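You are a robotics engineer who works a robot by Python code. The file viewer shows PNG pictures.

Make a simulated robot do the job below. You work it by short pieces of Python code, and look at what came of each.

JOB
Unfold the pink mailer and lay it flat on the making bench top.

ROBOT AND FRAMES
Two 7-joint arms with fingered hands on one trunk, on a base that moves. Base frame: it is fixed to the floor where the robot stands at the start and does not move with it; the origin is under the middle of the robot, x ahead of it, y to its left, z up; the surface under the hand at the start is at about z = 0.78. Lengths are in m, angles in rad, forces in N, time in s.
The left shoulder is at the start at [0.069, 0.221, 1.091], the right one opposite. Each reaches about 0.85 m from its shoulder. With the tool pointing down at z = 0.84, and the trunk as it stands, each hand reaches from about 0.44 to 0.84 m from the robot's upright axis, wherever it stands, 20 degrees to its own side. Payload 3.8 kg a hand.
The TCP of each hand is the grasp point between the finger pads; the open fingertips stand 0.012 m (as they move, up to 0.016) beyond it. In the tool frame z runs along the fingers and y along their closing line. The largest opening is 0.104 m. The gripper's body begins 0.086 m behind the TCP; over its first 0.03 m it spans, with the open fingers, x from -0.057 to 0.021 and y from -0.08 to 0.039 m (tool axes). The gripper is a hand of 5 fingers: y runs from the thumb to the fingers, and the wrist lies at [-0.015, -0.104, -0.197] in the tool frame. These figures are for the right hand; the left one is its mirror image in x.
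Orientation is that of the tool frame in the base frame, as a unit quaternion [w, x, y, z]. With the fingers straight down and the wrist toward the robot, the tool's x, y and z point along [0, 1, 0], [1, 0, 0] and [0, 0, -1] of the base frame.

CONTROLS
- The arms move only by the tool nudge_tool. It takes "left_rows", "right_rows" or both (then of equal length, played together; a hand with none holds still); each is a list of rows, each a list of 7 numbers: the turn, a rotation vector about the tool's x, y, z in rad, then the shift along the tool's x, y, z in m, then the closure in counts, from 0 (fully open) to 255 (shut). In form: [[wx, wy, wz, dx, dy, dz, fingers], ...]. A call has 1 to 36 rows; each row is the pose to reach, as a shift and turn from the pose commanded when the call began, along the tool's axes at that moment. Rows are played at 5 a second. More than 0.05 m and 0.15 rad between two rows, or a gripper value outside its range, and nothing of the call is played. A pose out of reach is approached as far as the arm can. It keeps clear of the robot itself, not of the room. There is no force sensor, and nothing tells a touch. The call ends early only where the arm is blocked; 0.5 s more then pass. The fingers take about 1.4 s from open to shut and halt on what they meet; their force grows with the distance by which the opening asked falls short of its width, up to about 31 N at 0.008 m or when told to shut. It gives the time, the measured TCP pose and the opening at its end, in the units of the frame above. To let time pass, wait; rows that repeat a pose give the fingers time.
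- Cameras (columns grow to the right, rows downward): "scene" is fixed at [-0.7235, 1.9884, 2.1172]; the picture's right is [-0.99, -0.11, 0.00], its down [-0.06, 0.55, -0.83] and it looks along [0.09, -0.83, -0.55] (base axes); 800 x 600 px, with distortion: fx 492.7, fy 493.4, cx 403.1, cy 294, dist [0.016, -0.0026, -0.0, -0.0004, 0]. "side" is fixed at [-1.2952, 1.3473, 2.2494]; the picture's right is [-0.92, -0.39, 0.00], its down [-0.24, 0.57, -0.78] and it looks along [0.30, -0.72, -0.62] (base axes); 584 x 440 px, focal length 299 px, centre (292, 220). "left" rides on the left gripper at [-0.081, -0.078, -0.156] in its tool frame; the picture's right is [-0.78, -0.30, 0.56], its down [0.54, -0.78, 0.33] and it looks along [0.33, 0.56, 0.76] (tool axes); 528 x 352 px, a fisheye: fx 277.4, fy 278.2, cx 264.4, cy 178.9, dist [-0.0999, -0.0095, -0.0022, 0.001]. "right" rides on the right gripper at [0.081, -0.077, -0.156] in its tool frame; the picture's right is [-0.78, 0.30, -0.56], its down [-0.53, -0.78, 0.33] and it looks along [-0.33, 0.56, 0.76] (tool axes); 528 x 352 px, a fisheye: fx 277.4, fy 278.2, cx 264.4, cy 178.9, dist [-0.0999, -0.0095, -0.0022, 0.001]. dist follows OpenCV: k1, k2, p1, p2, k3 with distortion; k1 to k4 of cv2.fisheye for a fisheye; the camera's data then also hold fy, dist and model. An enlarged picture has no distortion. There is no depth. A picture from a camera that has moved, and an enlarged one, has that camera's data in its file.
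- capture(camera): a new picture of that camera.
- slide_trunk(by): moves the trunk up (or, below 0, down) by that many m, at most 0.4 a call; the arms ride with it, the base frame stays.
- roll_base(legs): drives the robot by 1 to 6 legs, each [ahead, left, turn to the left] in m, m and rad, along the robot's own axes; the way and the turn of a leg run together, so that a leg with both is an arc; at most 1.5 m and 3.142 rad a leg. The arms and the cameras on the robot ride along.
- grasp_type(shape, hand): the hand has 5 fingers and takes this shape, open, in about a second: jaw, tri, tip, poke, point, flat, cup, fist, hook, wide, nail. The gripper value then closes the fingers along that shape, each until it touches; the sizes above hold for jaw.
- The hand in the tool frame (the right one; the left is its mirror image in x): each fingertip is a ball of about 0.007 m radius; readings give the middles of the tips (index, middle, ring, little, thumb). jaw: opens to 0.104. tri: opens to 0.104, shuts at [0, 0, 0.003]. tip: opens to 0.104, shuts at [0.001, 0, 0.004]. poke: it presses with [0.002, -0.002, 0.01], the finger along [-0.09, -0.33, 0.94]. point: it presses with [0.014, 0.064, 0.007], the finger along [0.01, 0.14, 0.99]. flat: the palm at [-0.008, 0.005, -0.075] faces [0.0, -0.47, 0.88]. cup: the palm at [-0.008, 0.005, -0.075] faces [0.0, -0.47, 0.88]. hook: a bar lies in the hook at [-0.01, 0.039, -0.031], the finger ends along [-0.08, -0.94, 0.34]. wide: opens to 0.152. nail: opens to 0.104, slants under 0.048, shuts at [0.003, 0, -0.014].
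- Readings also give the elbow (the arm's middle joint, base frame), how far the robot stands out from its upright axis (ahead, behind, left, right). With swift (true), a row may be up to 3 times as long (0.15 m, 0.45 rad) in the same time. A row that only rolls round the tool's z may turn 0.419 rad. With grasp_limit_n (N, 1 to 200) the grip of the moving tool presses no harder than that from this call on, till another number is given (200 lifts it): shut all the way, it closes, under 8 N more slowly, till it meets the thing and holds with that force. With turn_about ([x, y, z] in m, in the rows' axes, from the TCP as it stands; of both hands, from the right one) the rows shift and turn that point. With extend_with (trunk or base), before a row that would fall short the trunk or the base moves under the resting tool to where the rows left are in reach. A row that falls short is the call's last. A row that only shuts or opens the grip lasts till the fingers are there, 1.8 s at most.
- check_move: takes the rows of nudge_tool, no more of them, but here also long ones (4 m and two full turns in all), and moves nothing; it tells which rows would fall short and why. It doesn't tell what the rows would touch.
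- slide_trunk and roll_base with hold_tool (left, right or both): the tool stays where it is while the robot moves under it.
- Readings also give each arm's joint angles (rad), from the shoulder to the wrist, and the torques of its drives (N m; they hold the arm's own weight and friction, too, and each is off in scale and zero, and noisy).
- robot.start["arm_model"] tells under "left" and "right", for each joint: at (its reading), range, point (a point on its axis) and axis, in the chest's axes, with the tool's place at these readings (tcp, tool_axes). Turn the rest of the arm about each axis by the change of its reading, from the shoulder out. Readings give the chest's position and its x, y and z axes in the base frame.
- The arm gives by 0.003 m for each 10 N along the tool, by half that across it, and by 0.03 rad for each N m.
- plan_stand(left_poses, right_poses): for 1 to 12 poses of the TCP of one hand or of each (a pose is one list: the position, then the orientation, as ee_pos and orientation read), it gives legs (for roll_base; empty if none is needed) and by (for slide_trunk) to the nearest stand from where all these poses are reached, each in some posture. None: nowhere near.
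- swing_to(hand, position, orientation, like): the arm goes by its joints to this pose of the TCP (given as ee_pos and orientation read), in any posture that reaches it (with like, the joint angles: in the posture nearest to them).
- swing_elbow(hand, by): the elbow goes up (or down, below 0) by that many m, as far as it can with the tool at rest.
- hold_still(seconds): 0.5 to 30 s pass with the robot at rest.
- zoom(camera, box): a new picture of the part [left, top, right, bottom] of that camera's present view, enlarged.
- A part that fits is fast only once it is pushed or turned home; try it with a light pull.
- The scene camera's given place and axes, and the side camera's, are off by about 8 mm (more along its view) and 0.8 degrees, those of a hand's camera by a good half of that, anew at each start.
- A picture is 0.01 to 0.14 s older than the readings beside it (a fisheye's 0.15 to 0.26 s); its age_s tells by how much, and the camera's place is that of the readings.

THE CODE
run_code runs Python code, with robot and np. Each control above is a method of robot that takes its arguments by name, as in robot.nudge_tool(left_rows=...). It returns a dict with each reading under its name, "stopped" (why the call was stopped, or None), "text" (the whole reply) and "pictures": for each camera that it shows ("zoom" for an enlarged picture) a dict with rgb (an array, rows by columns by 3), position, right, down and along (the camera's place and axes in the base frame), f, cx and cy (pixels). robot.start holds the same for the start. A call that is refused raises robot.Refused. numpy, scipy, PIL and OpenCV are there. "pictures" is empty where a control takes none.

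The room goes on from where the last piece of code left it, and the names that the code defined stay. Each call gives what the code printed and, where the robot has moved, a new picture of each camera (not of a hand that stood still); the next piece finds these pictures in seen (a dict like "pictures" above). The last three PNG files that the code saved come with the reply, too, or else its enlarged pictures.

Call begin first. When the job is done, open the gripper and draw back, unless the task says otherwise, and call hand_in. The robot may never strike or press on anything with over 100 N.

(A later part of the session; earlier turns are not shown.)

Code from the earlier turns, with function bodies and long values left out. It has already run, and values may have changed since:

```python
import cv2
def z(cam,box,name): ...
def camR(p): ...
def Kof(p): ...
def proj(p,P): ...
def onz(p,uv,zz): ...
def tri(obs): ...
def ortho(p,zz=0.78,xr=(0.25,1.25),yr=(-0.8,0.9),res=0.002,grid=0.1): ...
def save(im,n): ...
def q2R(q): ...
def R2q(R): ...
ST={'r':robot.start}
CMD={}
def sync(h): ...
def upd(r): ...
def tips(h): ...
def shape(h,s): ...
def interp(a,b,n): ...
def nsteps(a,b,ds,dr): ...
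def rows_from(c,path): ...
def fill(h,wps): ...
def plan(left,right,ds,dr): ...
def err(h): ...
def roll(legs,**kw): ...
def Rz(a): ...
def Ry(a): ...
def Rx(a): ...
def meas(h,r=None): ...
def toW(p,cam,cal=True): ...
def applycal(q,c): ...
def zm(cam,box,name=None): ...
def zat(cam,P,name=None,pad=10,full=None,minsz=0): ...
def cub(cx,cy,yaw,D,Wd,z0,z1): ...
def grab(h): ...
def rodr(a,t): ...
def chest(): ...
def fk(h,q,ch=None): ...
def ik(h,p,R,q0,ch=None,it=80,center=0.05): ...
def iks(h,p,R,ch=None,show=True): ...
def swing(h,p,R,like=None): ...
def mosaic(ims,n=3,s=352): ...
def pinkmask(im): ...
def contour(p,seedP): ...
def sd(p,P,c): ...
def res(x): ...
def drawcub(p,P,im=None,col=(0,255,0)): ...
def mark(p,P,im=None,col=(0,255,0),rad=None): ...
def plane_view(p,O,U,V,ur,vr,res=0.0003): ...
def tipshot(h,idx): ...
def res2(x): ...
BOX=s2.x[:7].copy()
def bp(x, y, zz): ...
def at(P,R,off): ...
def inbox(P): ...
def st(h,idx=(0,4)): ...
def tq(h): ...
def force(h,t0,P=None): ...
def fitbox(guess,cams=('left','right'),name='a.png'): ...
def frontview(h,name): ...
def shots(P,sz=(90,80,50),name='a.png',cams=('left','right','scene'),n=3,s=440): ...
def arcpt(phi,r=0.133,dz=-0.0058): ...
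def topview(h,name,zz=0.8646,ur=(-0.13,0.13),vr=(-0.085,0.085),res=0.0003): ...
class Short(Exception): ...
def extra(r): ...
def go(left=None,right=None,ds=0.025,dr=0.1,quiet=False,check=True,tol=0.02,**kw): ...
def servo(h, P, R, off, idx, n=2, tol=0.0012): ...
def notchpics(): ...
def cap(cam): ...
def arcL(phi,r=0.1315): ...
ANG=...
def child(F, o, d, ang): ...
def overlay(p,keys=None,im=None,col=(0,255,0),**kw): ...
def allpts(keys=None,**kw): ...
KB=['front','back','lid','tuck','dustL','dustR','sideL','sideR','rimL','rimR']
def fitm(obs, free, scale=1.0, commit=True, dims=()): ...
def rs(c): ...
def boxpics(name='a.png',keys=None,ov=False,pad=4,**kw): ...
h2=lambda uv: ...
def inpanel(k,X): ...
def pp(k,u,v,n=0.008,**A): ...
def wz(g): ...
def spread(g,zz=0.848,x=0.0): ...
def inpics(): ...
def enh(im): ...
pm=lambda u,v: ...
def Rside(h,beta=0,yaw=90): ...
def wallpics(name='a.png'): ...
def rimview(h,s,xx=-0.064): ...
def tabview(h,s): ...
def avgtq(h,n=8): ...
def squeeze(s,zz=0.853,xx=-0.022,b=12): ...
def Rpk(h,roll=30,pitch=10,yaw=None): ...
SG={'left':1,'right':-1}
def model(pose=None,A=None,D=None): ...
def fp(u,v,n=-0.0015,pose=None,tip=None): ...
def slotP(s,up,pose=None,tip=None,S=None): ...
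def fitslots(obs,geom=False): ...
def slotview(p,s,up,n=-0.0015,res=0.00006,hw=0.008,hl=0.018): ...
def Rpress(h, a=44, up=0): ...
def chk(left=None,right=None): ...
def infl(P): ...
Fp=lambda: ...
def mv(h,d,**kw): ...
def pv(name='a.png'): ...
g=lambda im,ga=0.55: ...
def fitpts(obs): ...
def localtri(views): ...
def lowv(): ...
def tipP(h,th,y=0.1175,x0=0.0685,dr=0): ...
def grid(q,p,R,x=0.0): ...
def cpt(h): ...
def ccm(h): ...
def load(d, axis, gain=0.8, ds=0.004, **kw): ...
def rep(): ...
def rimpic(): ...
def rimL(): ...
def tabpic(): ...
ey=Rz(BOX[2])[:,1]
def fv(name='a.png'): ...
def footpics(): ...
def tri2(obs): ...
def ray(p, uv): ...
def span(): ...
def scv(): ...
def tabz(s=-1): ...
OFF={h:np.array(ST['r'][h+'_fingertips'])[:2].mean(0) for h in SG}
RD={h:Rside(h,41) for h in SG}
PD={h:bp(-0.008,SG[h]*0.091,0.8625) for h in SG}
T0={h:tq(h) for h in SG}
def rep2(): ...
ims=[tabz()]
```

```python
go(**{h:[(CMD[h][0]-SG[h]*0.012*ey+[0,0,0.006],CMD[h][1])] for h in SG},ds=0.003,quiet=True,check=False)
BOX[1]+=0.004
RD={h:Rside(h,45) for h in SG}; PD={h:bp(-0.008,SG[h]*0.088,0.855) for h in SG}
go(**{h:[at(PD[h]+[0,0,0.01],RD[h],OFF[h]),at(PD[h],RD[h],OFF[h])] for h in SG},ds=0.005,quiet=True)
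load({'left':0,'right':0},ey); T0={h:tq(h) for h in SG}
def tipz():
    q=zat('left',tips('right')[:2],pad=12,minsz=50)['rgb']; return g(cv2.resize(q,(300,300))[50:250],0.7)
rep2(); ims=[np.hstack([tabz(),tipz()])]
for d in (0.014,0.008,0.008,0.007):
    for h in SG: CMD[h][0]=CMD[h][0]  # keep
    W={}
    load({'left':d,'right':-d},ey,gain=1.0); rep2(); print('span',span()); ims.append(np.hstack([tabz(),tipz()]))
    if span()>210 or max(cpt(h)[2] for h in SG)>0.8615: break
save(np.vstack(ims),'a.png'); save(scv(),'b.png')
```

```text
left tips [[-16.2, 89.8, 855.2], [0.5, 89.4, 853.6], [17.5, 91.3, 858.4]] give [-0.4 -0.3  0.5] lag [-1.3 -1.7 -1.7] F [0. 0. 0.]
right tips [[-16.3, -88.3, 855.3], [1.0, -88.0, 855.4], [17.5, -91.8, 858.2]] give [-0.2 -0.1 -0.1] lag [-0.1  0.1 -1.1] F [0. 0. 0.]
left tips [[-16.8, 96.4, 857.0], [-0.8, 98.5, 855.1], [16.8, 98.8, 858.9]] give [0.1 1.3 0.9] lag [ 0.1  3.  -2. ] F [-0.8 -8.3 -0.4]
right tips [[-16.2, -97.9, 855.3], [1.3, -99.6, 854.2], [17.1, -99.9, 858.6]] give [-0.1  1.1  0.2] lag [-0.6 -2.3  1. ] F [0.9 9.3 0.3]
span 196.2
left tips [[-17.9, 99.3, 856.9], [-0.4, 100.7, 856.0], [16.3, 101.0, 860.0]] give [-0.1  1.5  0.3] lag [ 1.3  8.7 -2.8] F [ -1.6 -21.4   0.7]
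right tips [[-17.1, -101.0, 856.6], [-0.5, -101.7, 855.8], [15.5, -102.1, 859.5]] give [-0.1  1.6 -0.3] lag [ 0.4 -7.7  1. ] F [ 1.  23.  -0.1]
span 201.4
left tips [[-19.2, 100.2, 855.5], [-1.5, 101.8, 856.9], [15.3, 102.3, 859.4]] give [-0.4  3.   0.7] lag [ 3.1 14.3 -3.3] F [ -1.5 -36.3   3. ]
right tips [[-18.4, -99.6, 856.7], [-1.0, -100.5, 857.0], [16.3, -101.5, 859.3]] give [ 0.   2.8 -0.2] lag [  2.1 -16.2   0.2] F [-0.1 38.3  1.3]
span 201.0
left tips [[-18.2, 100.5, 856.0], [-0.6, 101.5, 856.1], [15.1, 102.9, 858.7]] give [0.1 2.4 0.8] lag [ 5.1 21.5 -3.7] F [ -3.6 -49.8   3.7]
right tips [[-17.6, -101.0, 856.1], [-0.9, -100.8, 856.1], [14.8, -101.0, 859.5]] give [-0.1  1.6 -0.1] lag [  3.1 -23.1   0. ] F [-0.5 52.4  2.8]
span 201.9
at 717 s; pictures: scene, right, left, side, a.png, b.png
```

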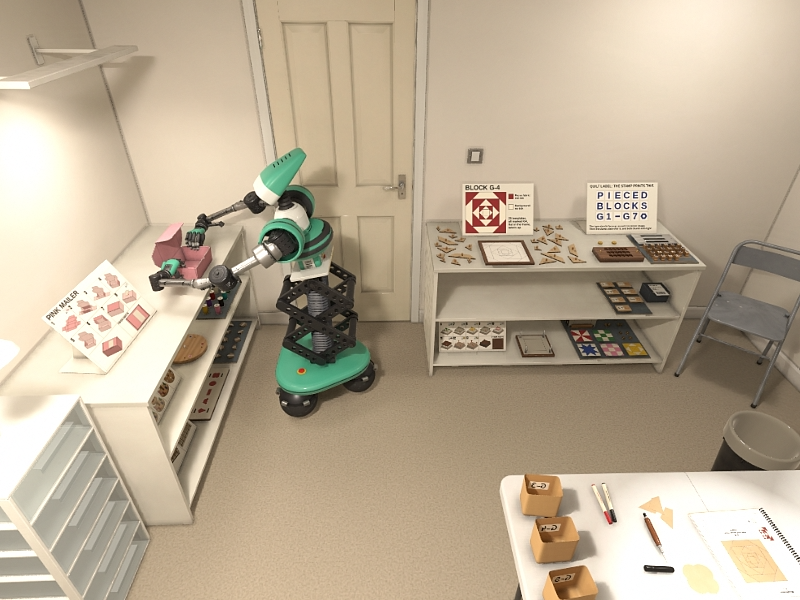

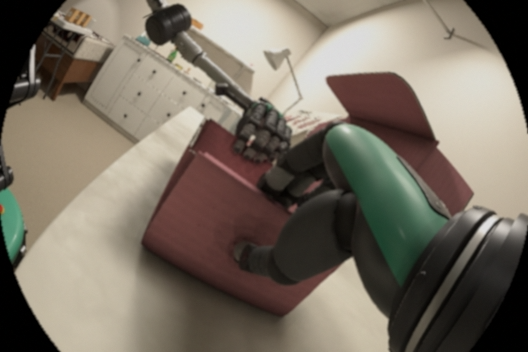

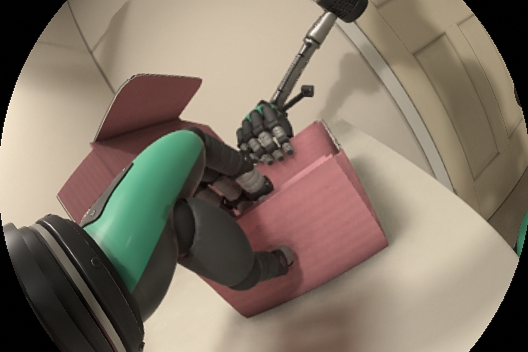

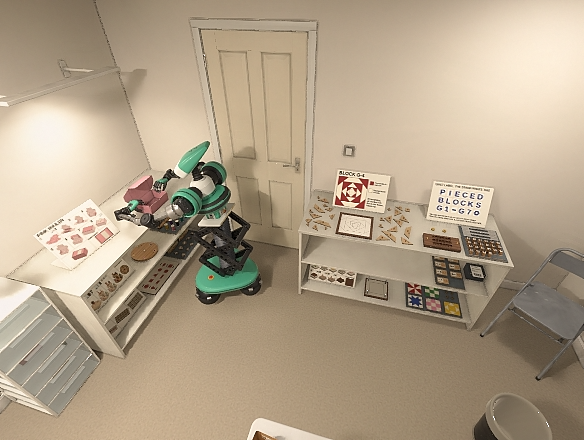

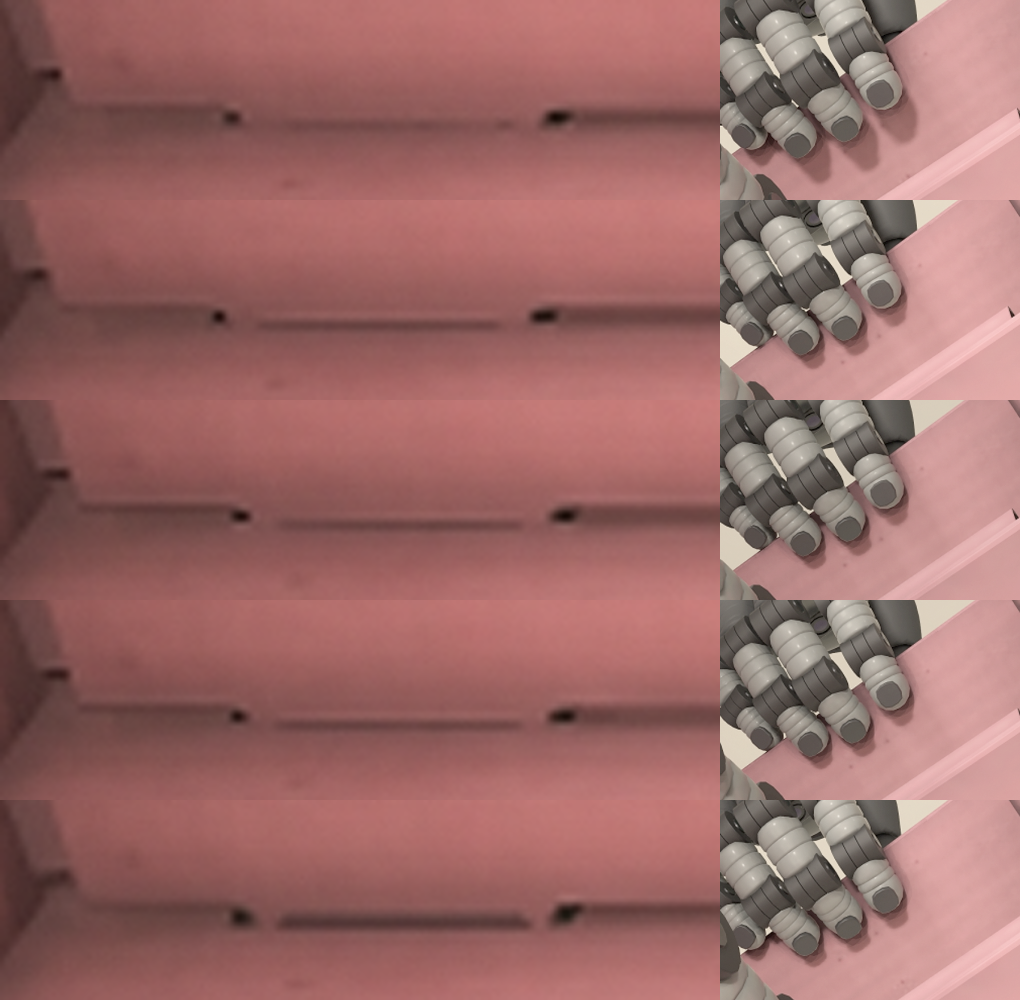

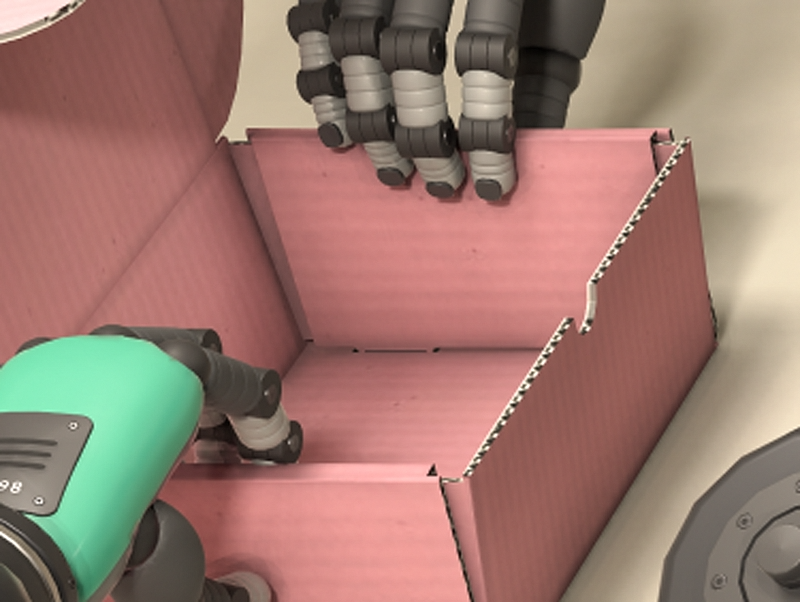

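```python
for d in (0.008,0.008,0.008,0.010): load({'left':-d,'right':d},ey)
RD={h:Rside(h,41) for h in SG}; PD={h:bp(-0.008,SG[h]*0.0955,0.861) for h in SG}
go(**{h:[at(PD[h],RD[h],OFF[h])] for h in SG},ds=0.004,quiet=True)
load({'left':0,'right':0},ey); T0={h:tq(h) for h in SG}
load({'left':0.003,'right':-0.003},ey,gain=1.0); rep2()
load({'left':0.002,'right':-0.002},ey,gain=1.0); rep2(); ims=[np.hstack([tabz(),tipz()])]
for d in (0.006,0.007,0.007,0.006):
    load({'left':d,'right':-d},ey,gain=1.0); rep2(); print('span',span()); ims.append(np.hstack([tabz(),tipz()]))
    if span()>206 or max(tips(h)[:2,2].mean() for h in SG)>0.8655: break
save(np.vstack(ims),'a.png'); save(scv(),'b.png')
```

```text
left tips [[-18.1, 85.9, 858.9], [-0.5, 86.0, 859.2], [16.5, 89.0, 862.1]] give [0.  0.4 0.6] lag [ 3.1 11.8 -0.6] F [-0.6 -4.3 -0.3]
right tips [[-16.9, -86.9, 861.3], [0.2, -86.0, 861.8], [16.5, -88.5, 865.1]] give [ 0.3 -0.5 -0.4] lag [  2.9 -12.8   1.6] F [1.1 4.7 1. ]
left tips [[-16.2, 85.4, 861.6], [1.4, 85.7, 861.9], [18.4, 88.9, 864.7]] give [0.  0.4 0.6] lag [ 2.5 14.2 -1.4] F [-0.8 -6.   0.1]
right tips [[-15.2, -87.7, 860.9], [1.9, -86.7, 861.4], [18.2, -89.2, 864.7]] give [ 0.3 -0.5 -0.4] lag [  1.1 -14.    1.5] F [1.3 7.2 1. ]
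left tips [[-17.1, 87.9, 862.1], [0.5, 88.2, 862.4], [17.5, 91.3, 865.2]] give [0.  0.4 0.6] lag [ 2.8 17.7 -2.9] F [ -1.1 -13.4   1.1]
right tips [[-18.5, -88.8, 861.1], [-1.4, -87.9, 861.6], [14.9, -90.4, 864.9]] give [ 0.3 -0.5 -0.4] lag [  2.8 -18.9   1.2] F [ 1.7 15.   1.5]
span 176.4
left tips [[-18.2, 90.6, 863.7], [-0.6, 90.8, 864.0], [16.4, 94.0, 866.9]] give [0.  0.4 0.6] lag [ 4.4 22.  -3.5] F [ -1.5 -23.5   1.5]
right tips [[-17.5, -91.9, 861.2], [-0.4, -90.9, 861.6], [15.9, -93.3, 864.9]] give [ 0.3 -0.5 -0.4] lag [  3.  -22.9   0.3] F [ 1.7 25.9  3.3]
span 182.1
left tips [[-15.8, 97.0, 859.8], [1.8, 97.2, 860.1], [18.8, 100.3, 863.0]] give [0.  0.4 0.6] lag [ 3.5 22.6 -2.9] F [ -1.3 -24.7   2. ]
right tips [[-16.1, -100.3, 860.5], [1.0, -99.4, 861.0], [17.1, -100.3, 864.2]] give [ 0.3 -0.5 -0.4] lag [  2.3 -21.4   0.8] F [ 2.3 28.   3.6]
span 197.0
left tips [[-18.4, 99.0, 861.7], [-1.0, 100.6, 861.5], [15.2, 101.0, 865.1]] give [-0.5  1.4  0.8] lag [ 4.9 25.  -3. ] F [ -1.8 -29.3   1.4]
right tips [[-14.1, -100.1, 862.4], [1.9, -100.1, 861.7], [17.6, -100.9, 865.9]] give [-0.5  1.1 -0.4] lag [  0.8 -25.9   1. ] F [ 2.3 32.7  2.9]
span 199.9
at 732 s; pictures: scene, right, left, side, a.png, b.png
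```

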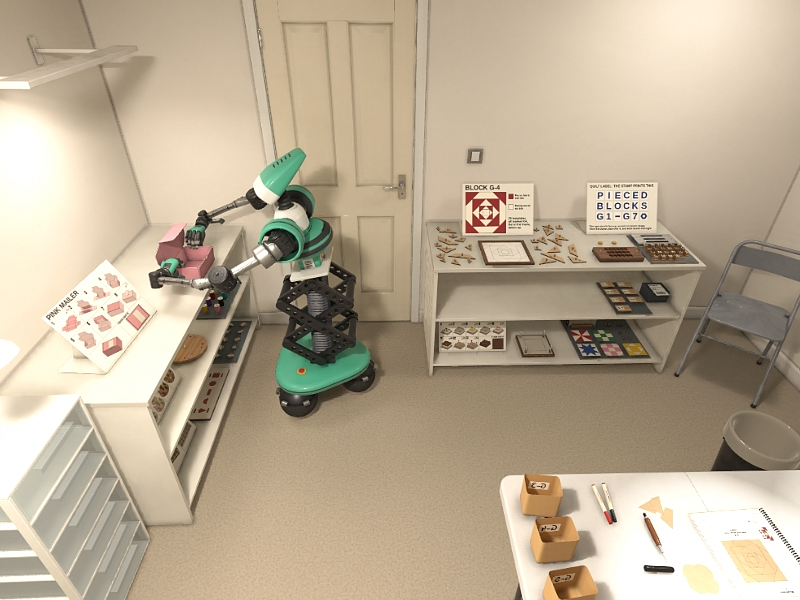

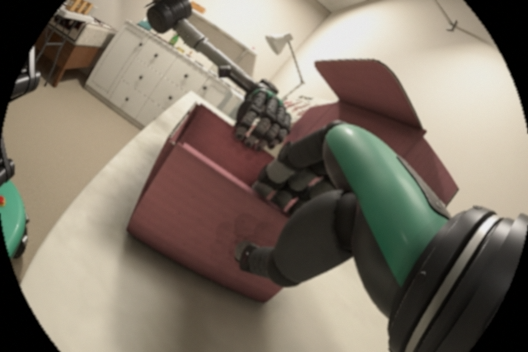

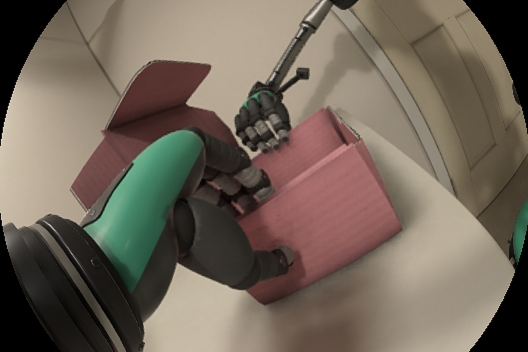

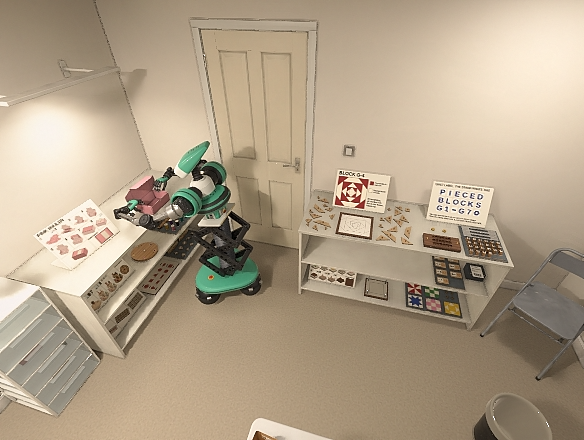

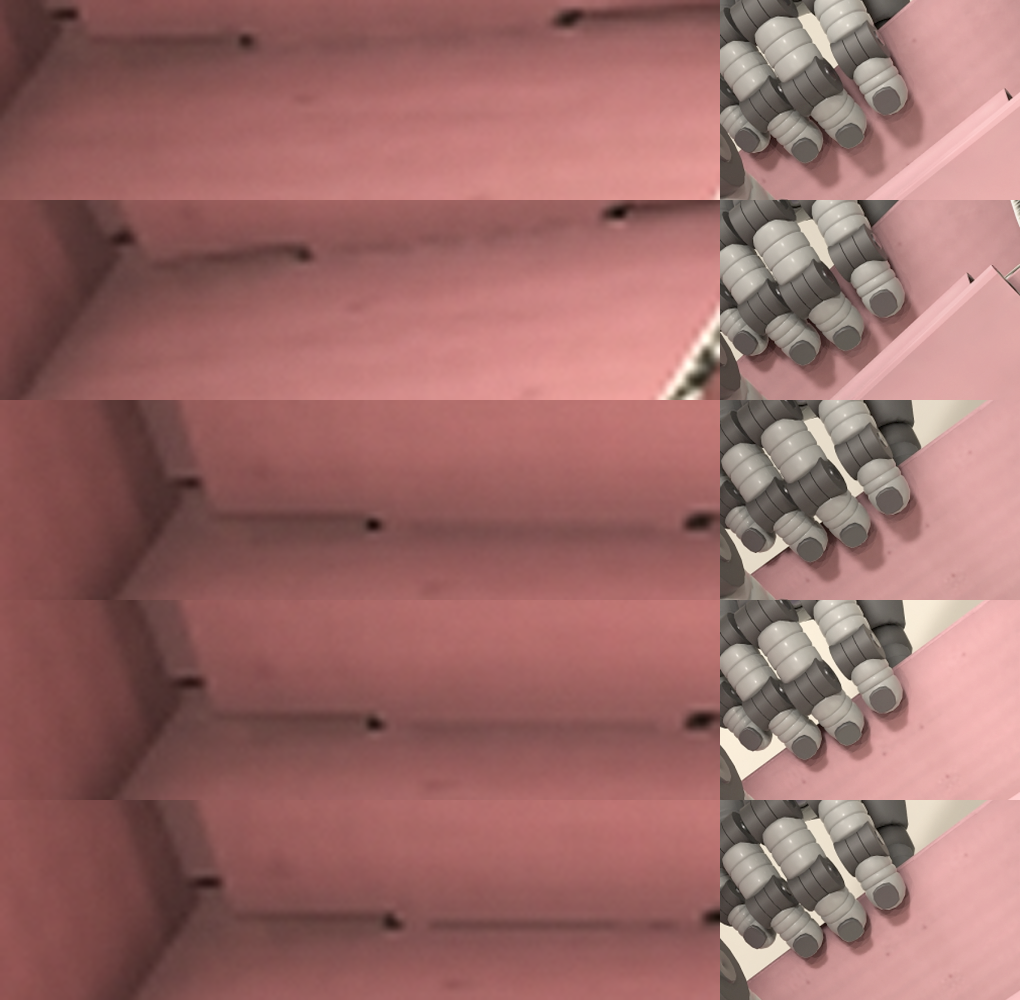

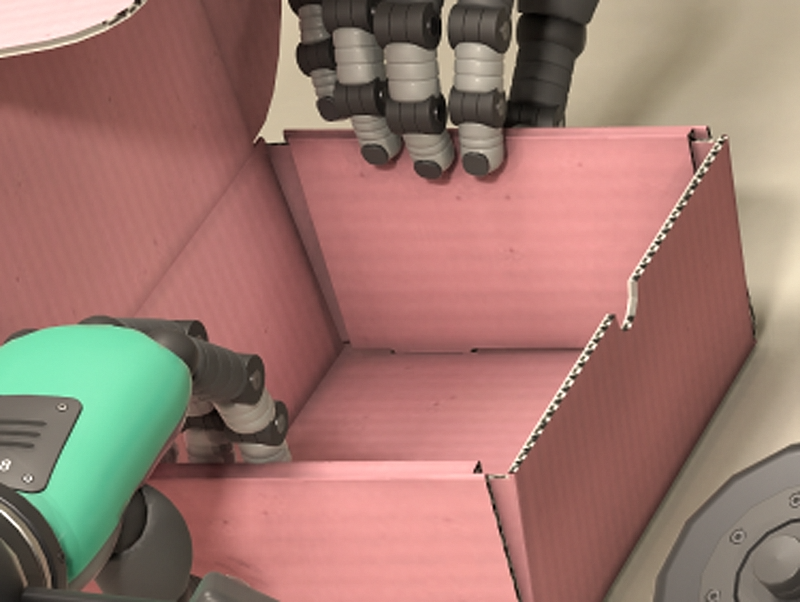

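```python
go(**{h:[(CMD[h][0]-SG[h]*0.004*ey,CMD[h][1])] for h in SG},ds=0.004,quiet=True,check=False,tol=0.07)
print(span())
if span()>196:
    go(**{h:[(CMD[h][0]-SG[h]*0.003*ey,CMD[h][1])] for h in SG},ds=0.004,quiet=True,check=False,tol=0.07)
for h in SG: sync(h)
rep2(); print(span())
for h in SG: PD[h][2]=0.8622
load({'left':0,'right':0},ey,gain=1.0); T0={h:tq(h) for h in SG}
d=(0.2-span()/1000)/2
load({'left':d,'right':-d},ey,gain=0.7); rep2()
load({'left':0.001,'right':-0.001},ey,gain=0.7); rep2(); ims=[np.hstack([tabz(),tipz()])]
for d in (0.007,0.007,0.007,0.006):
    load({'left':d,'right':-d},ey,gain=1.0); rep2(); print('span',span()); ims.append(np.hstack([tabz(),tipz()]))
    if span()>207 or max(tips(h)[:2,2].mean() for h in SG)>0.8665: break
save(np.vstack(ims),'a.png'); save(scv(),'b.png')
```

```text
199.3
left tips [[-17.2, 96.9, 861.5], [-0.9, 95.6, 862.4], [15.2, 99.1, 865.3]] give [-0.  -0.7  0.6] lag [0. 0. 0.] F [ -1.8 -24.3   1.9]
right tips [[-15.8, -97.7, 862.0], [1.5, -99.7, 861.7], [17.2, -102.1, 864.6]] give [ 0.1 -1.1 -1.2] lag [0. 0. 0.] F [ 2.2 28.1  4. ]
194.9
left tips [[-16.7, 98.6, 863.3], [0.1, 98.8, 863.0], [16.3, 100.8, 866.8]] give [-0.3  0.3  0.7] lag [ 0.3 -0.2  0.1] F [ 0.3 -1.6  0. ]
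right tips [[-18.3, -99.2, 862.4], [-0.8, -98.8, 861.8], [14.4, -99.9, 865.3]] give [-0.6  0.2 -0.1] lag [ 1.4 -1.1 -0.3] F [0.1 1.9 0.2]
left tips [[-14.8, 99.8, 863.9], [2.4, 99.1, 864.9], [18.4, 101.5, 866.5]] give [0.2 0.9 0.6] lag [-1.3 -0.4 -1.4] F [ 0.  -2.9  0.3]
right tips [[-16.4, -99.2, 860.3], [-0.4, -98.3, 861.2], [16.9, -100.7, 864.7]] give [ 0.1  0.8 -0.4] lag [ 1.  -2.1  2. ] F [-0.8  1.7  0.4]
left tips [[-17.6, 102.3, 862.3], [-0.2, 102.0, 863.3], [16.5, 103.8, 865.0]] give [0.  2.1 0.2] lag [-0.3  3.2 -1.1] F [ 0.2 -8.6  1.9]
right tips [[-17.0, -101.3, 868.7], [0.5, -101.6, 867.6], [17.2, -106.3, 869.9]] give [-0.2  3.   0.8] lag [ 1.5 -3.9 -2.6] F [0.2 6.7 3.9]
span 203.7
at 738 s; pictures: scene, right, side, a.png, b.png
```

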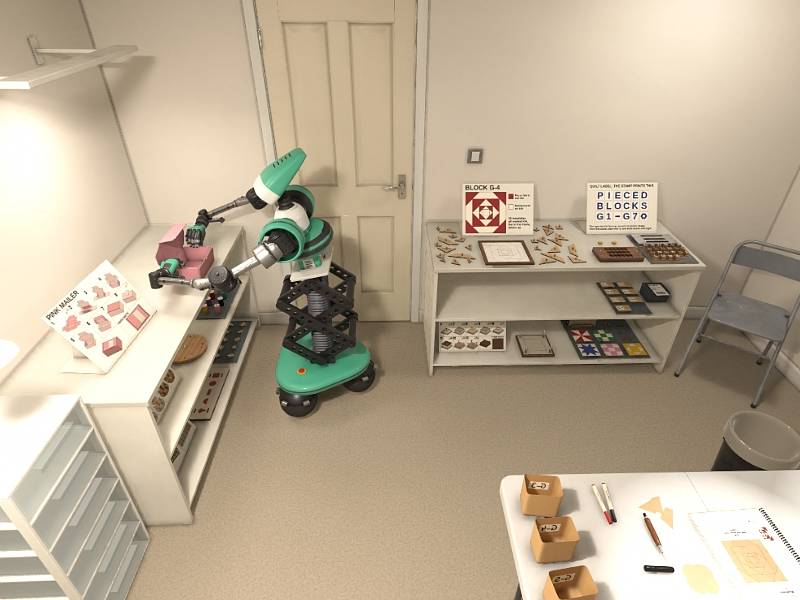

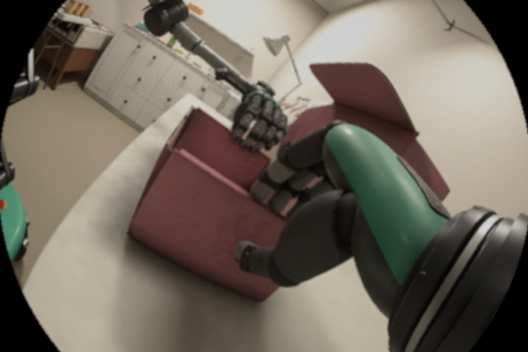

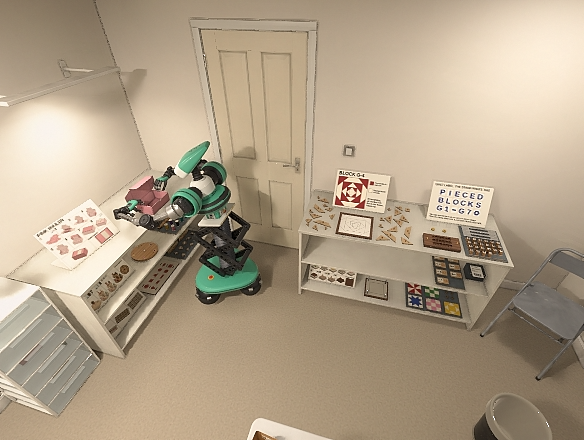

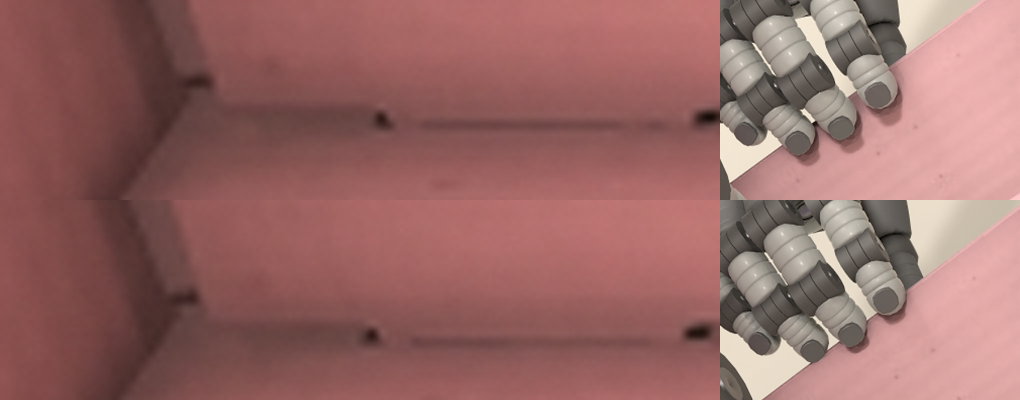

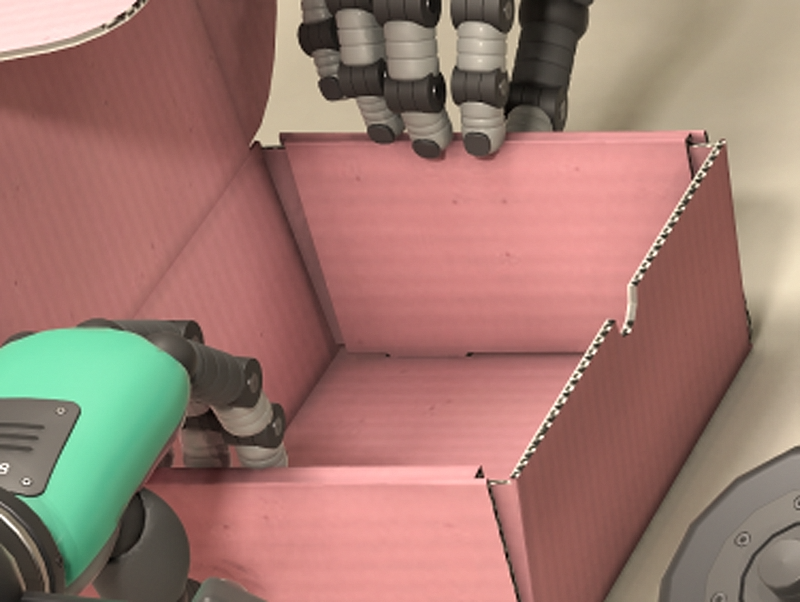

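```python
go(**{h:[(CMD[h][0]-SG[h]*0.006*ey+[0,0,0.003],CMD[h][1])] for h in SG},ds=0.004,quiet=True,check=False,tol=0.07)
for h in SG: sync(h)
go(**{h:[(CMD[h][0]+[0,0,0.06],CMD[h][1]),(CMD[h][0]+SG[h]*0.045*ey+[0,0,0.06],Rside(h,35))] for h in SG},ds=0.015,quiet=True)
for h in SG: shape(h,'fist')
qc=zat('scene',allpts(),pad=6); save(overlay(qc,KB),'a.png')
ql=cap('left'); qr=cap('right'); save(overlay(ql,KB),'b.png'); save(overlay(qr,KB),'c.png'); print(BOX)
```

```text
[ 0.581  -0.1535 -1.5775  0.1371  0.228   0.7797  0.8646]
at 744 s; pictures: scene, right, left, side, a.png, b.png, c.png
```

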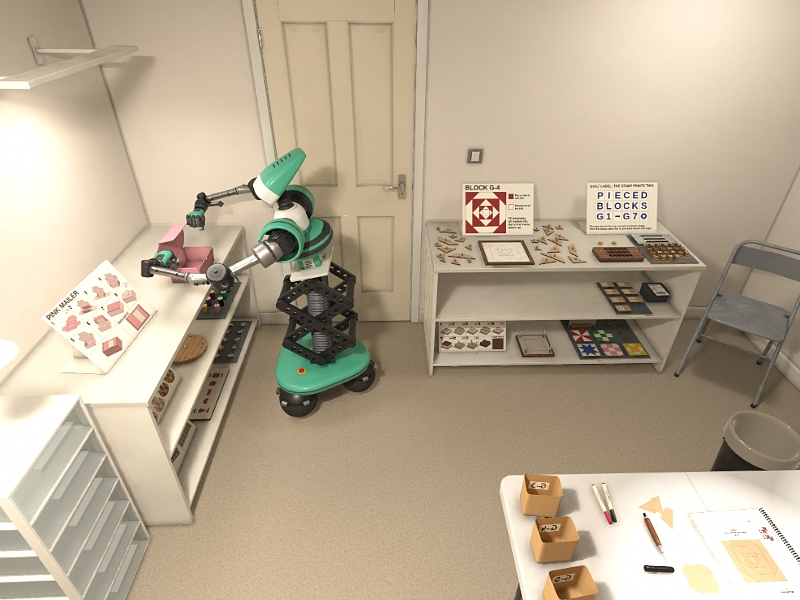

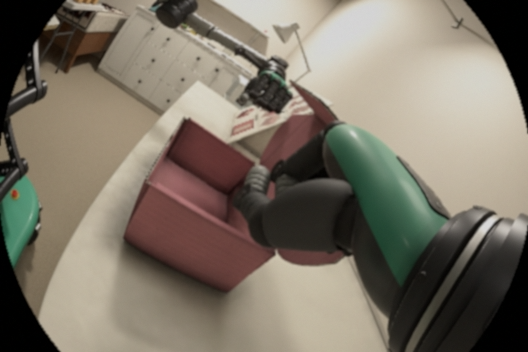

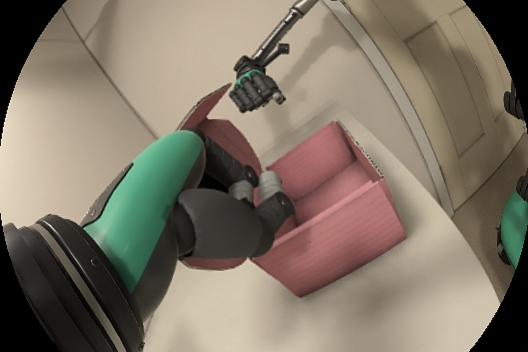

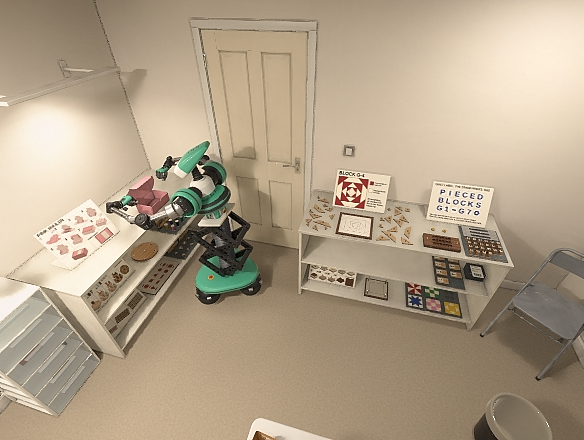

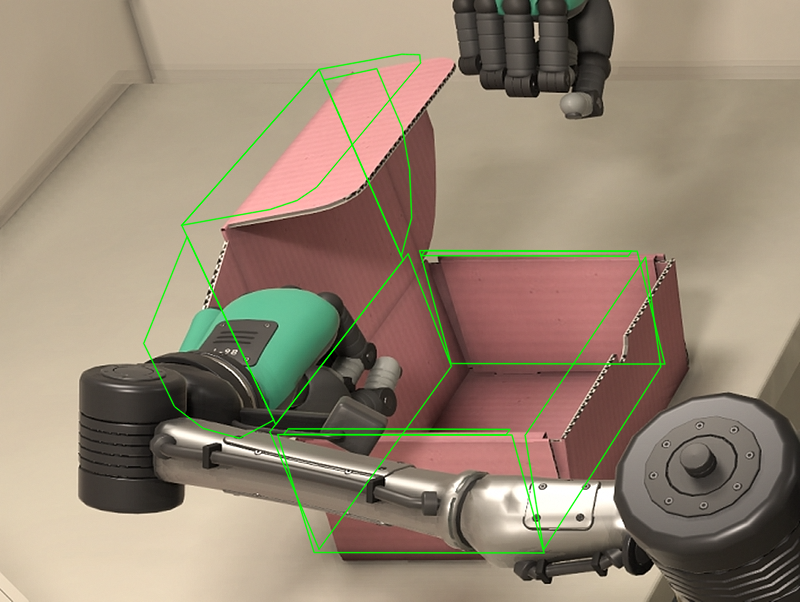

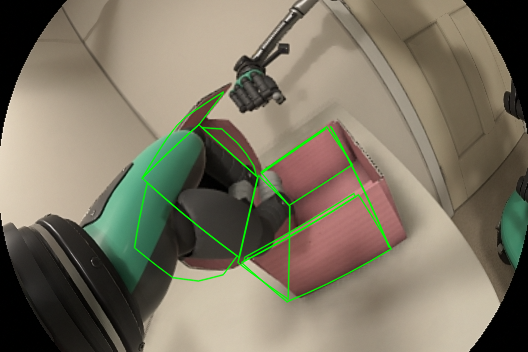

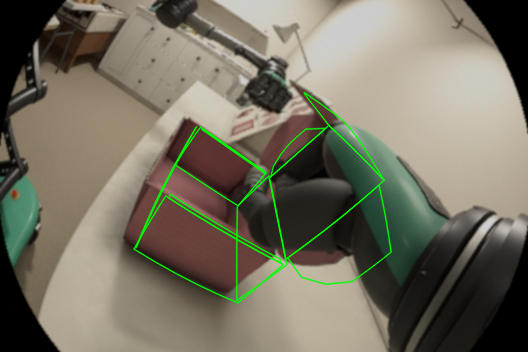

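```python
fitm([(ql,'sideL',3,(406,238)),(ql,'sideL',2,(377,181)),(ql,'sideL',0,(301,296)),(ql,'sideL',1,(254,259)),(ql,'sideR',1,(333,122)),
 (qr,'sideR',0,(126,238)),(qr,'sideR',1,(147,185)),(qr,'sideR',3,(226,290)),(qr,'sideR',2,(273,251)),(qr,'sideL',2,(190,119))],['pose'])
ANG['lid']=3
ey=Rz(BOX[2])[:,1]
OFF={h:np.array([SG[h]*0.011,0.022,-0.021]) for h in SG}
RD={h:Rside(h,35) for h in SG}; PD={h:bp(0.0,SG[h]*0.14,0.850) for h in SG}
go(**{h:[at(PD[h]+SG[h]*0.005*ey+[0,0,0.05],RD[h],OFF[h]),at(PD[h],RD[h],OFF[h])] for h in SG},ds=0.012)
load({'left':-0.008,'right':0.008},ey); T0={h:tq(h) for h in SG}
def rep():
    for h in SG: print(h,'at',np.round(inbox(cpt(h))*1000,1),'lag',np.round((ccm(h)-cpt(h))*1000,1),'F',np.round(force(h,T0[h],cpt(h)),1))
rep(); ims=[tabz()]
for d in (0.006,0.006,0.006):
    load({'left':-d,'right':d},ey); rep(); ims.append(tabz())
save(np.vstack(ims),'a.png'); save(scv(),'b.png')
```

```text
pose [ 0.5631 -0.1486 -0.169 ] {} {} res [2.4 2.6 3.  2.  1.1 3.7 5.1 4.2 3.8 0.3]
left p [ 0.5544 -0.0027  0.8174] err [ 1.9 -0.1 -2.8] [ 0.   0.2 -0.2] w 0.0001
right p [ 0.5533 -0.295   0.8161] err [ 1.7 -0.4 -4.1] [-0.3  0.3  0.2] w 0.0
left at [ -0.5 133.6 852.3] lag [-1.  -1.6 -0.1] F [0. 0. 0.]
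right at [  -1.6 -133.8  850.6] lag [0.1 1.8 2.7] F [0. 0. 0.]
left at [  0.5 126.5 851. ] lag [-1.7 -0.5 -0.6] F [0.3 0.5 0.2]
right at [  -0.7 -125.4  848.5] lag [ 0.5 -0.6  4.4] F [-0.3 -0.3 -0.1]
left at [ -0.6 121.8 848.8] lag [-0.9 -1.8  0.6] F [0.3 2.7 0.4]
right at [   1.2 -121.   849.6] lag [-0.8  1.   4.3] F [-0.5 -3.7 -0.6]
left at [  0.2 121.  851.4] lag [-1.5 -7.  -0.8] F [-0.2 12.6  0.2]
right at [   1.3 -119.8  851.4] lag [-1.8  5.8  2.9] F [ -1.4 -13.6  -0.7]
at 752 s; pictures: scene, right, left, side, a.png, b.png
```

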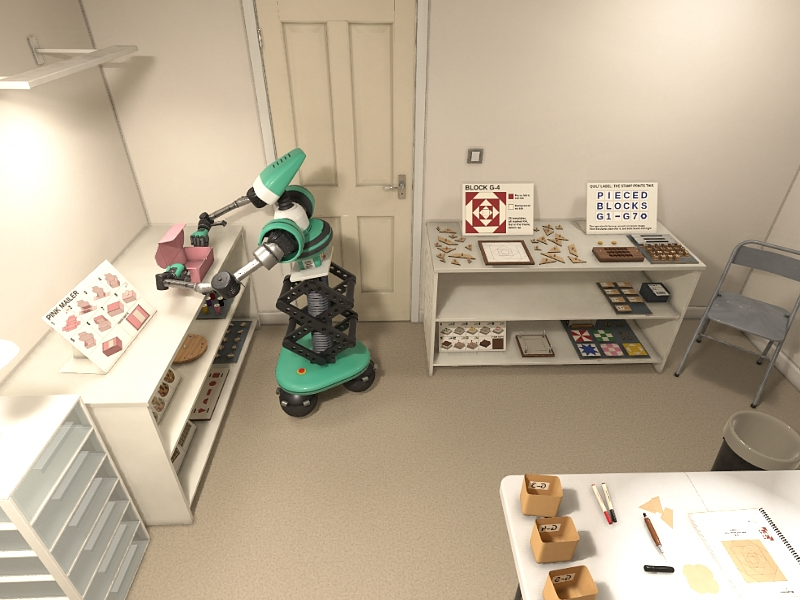

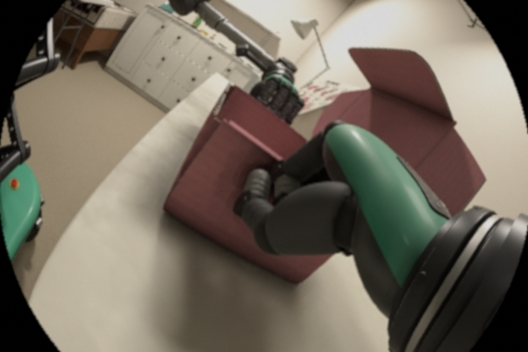

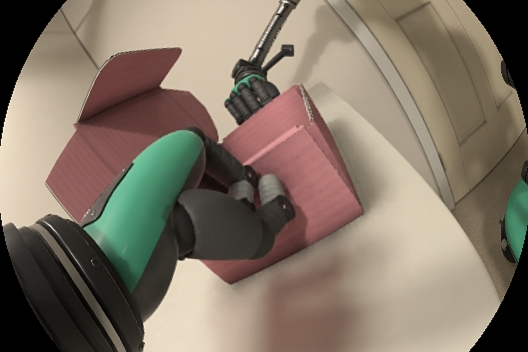

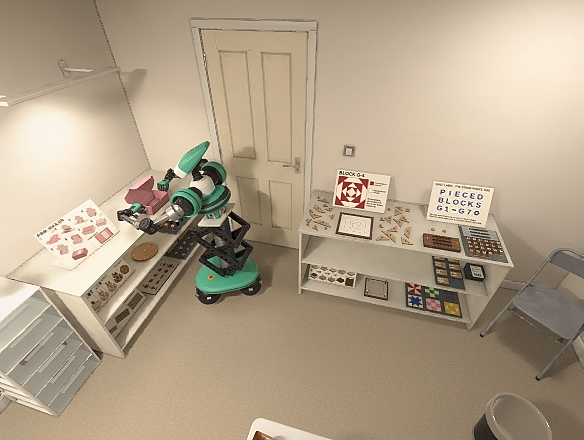

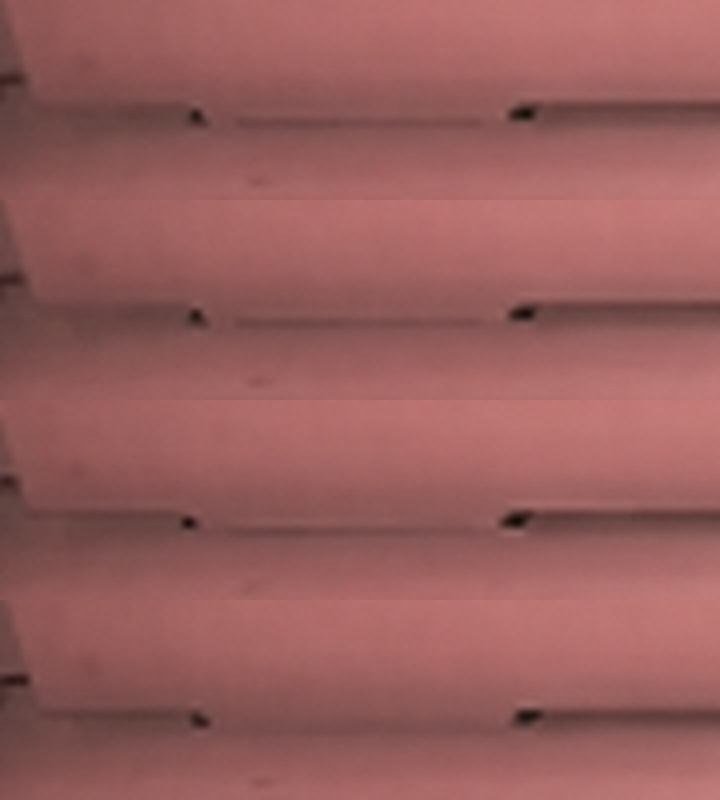

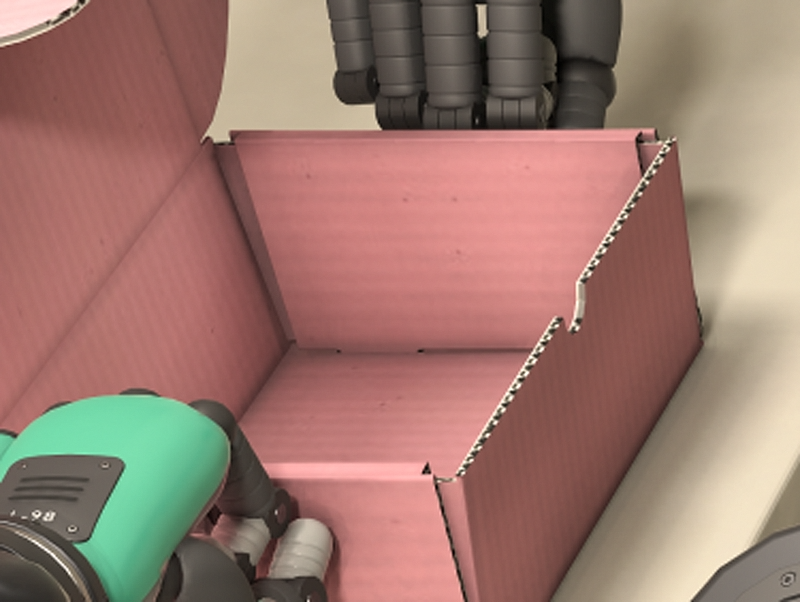

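```python
ims=[]
for d in (0.006,0.006,0.006):
    load({'left':-d,'right':d},ey,gain=1.0); rep(); ims.append(tabz())
save(np.vstack(ims),'a.png'); save(scv(),'b.png')
```

```text
left at [  1.7 120.8 850. ] lag [ -2.1 -12.8   0.5] F [-0.4 26.1 -0.7]
right at [  -1.8 -119.2  851.8] lag [ 0.1 11.2  1.5] F [ -3.7 -27.1  -1.4]
left at [  0.4 121.  850.5] lag [ -2.4 -19.    0.6] F [-1.  37.3 -0.7]
right at [   0.3 -121.2  850.8] lag [-0.1 19.2  1. ] F [ -4.8 -40.1  -1. ]
NOTE stopped in row 2 (left hand): the arm was blocked; the commanded pose is now the measured one
left err [ 4.9326 25.5793  3.8042] [-2.6352  0.2156 -0.6726]
right err [ -1.0681 -26.4963  -1.6971] [ 1.4694 -0.0957 -0.02  ]
Traceback (most recent call last):
  File "code140", line 3, in <module>
    load({'left':-d,'right':d},ey,gain=1.0); rep(); ims.append(tabz())
    ~~~~^^^^^^^^^^^^^^^^^^^^^^^^^^^^^^^^^^^
  File "code119", line 12, in load
    go(**W,ds=ds,dr=0.02,quiet=True,check=False,tol=0.07,**kw)
    ~~^^^^^^^^^^^^^^^^^^^^^^^^^^^^^^^^^^^^^^^^^^^^^^^^^^^^^^^^
  File "code31", line 20, in go
    raise Short('stopped: %s'%r['stopped'])
Short: stopped: stopped in row 2 (left hand): the arm was blocked; the commanded pose is now the measured one
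at 756 s; pictures: scene, right, side, 1496_zoom.png, 1500_zoom.png
```

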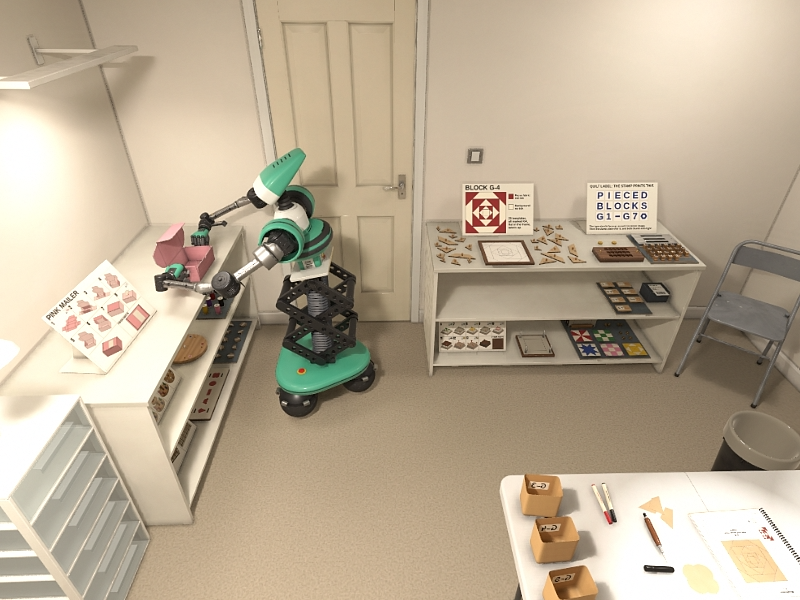

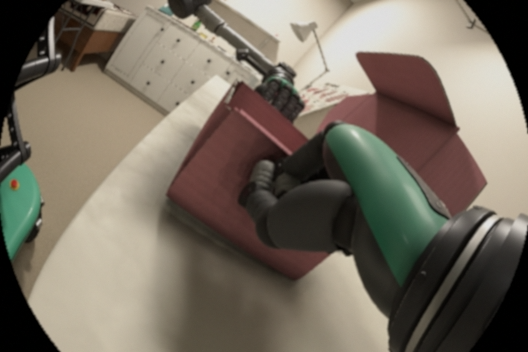

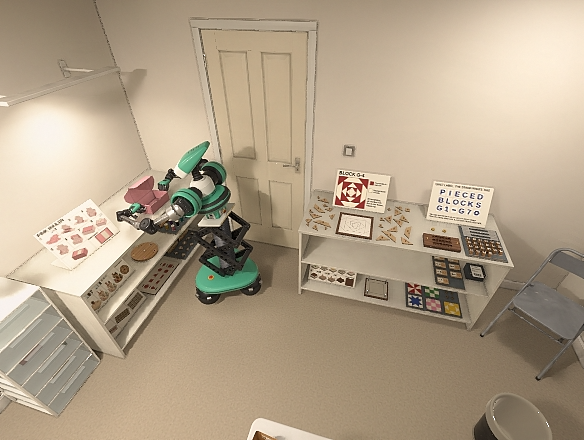

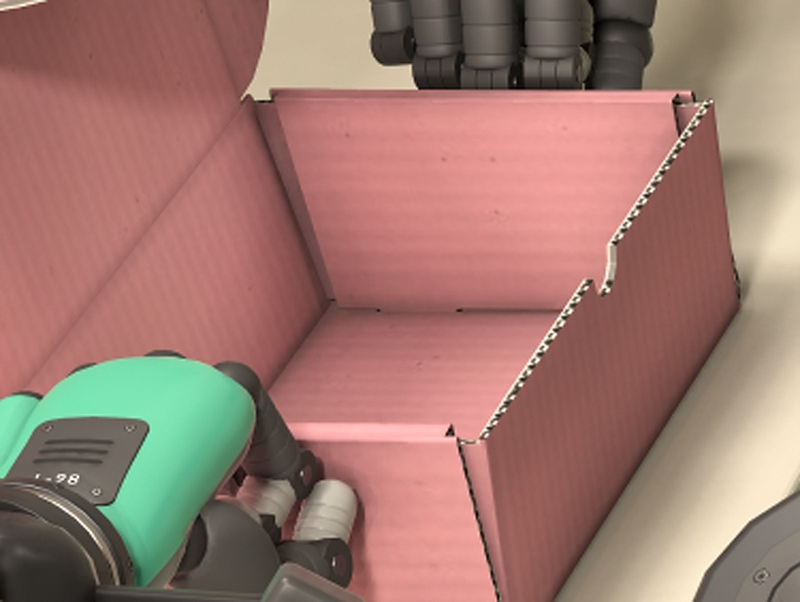

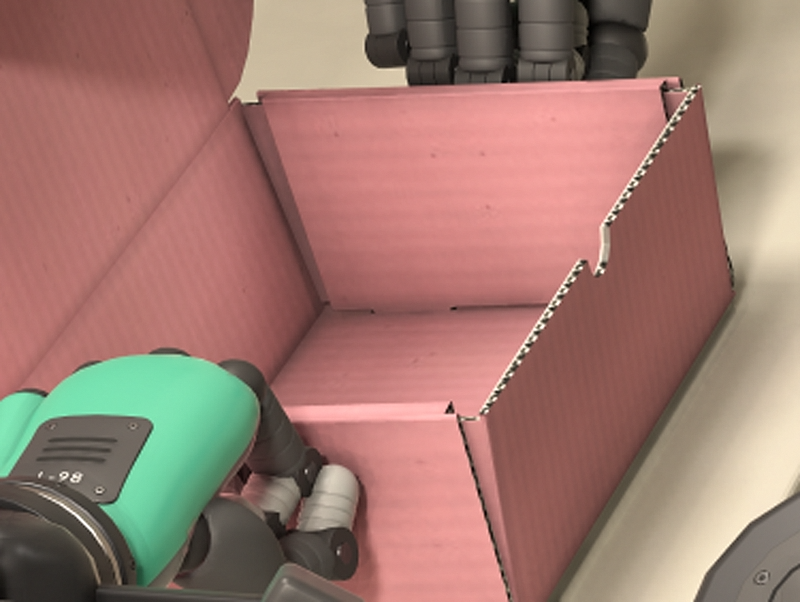

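```python
ims.append(tabz()); save(np.vstack(ims),'a.png'); rep(); save(scv(),'b.png')
```

```text
left at [  2.6 122.7 855. ] lag [ 0.   0.1 -0.2] F [-0.3 11.   0.2]
right at [  -1.2 -123.2  849.8] lag [-0.1 -0.1  0.1] F [ -1.8 -10.2  -0.4]
at 757 s; pictures: scene, side, a.png, b.png
```

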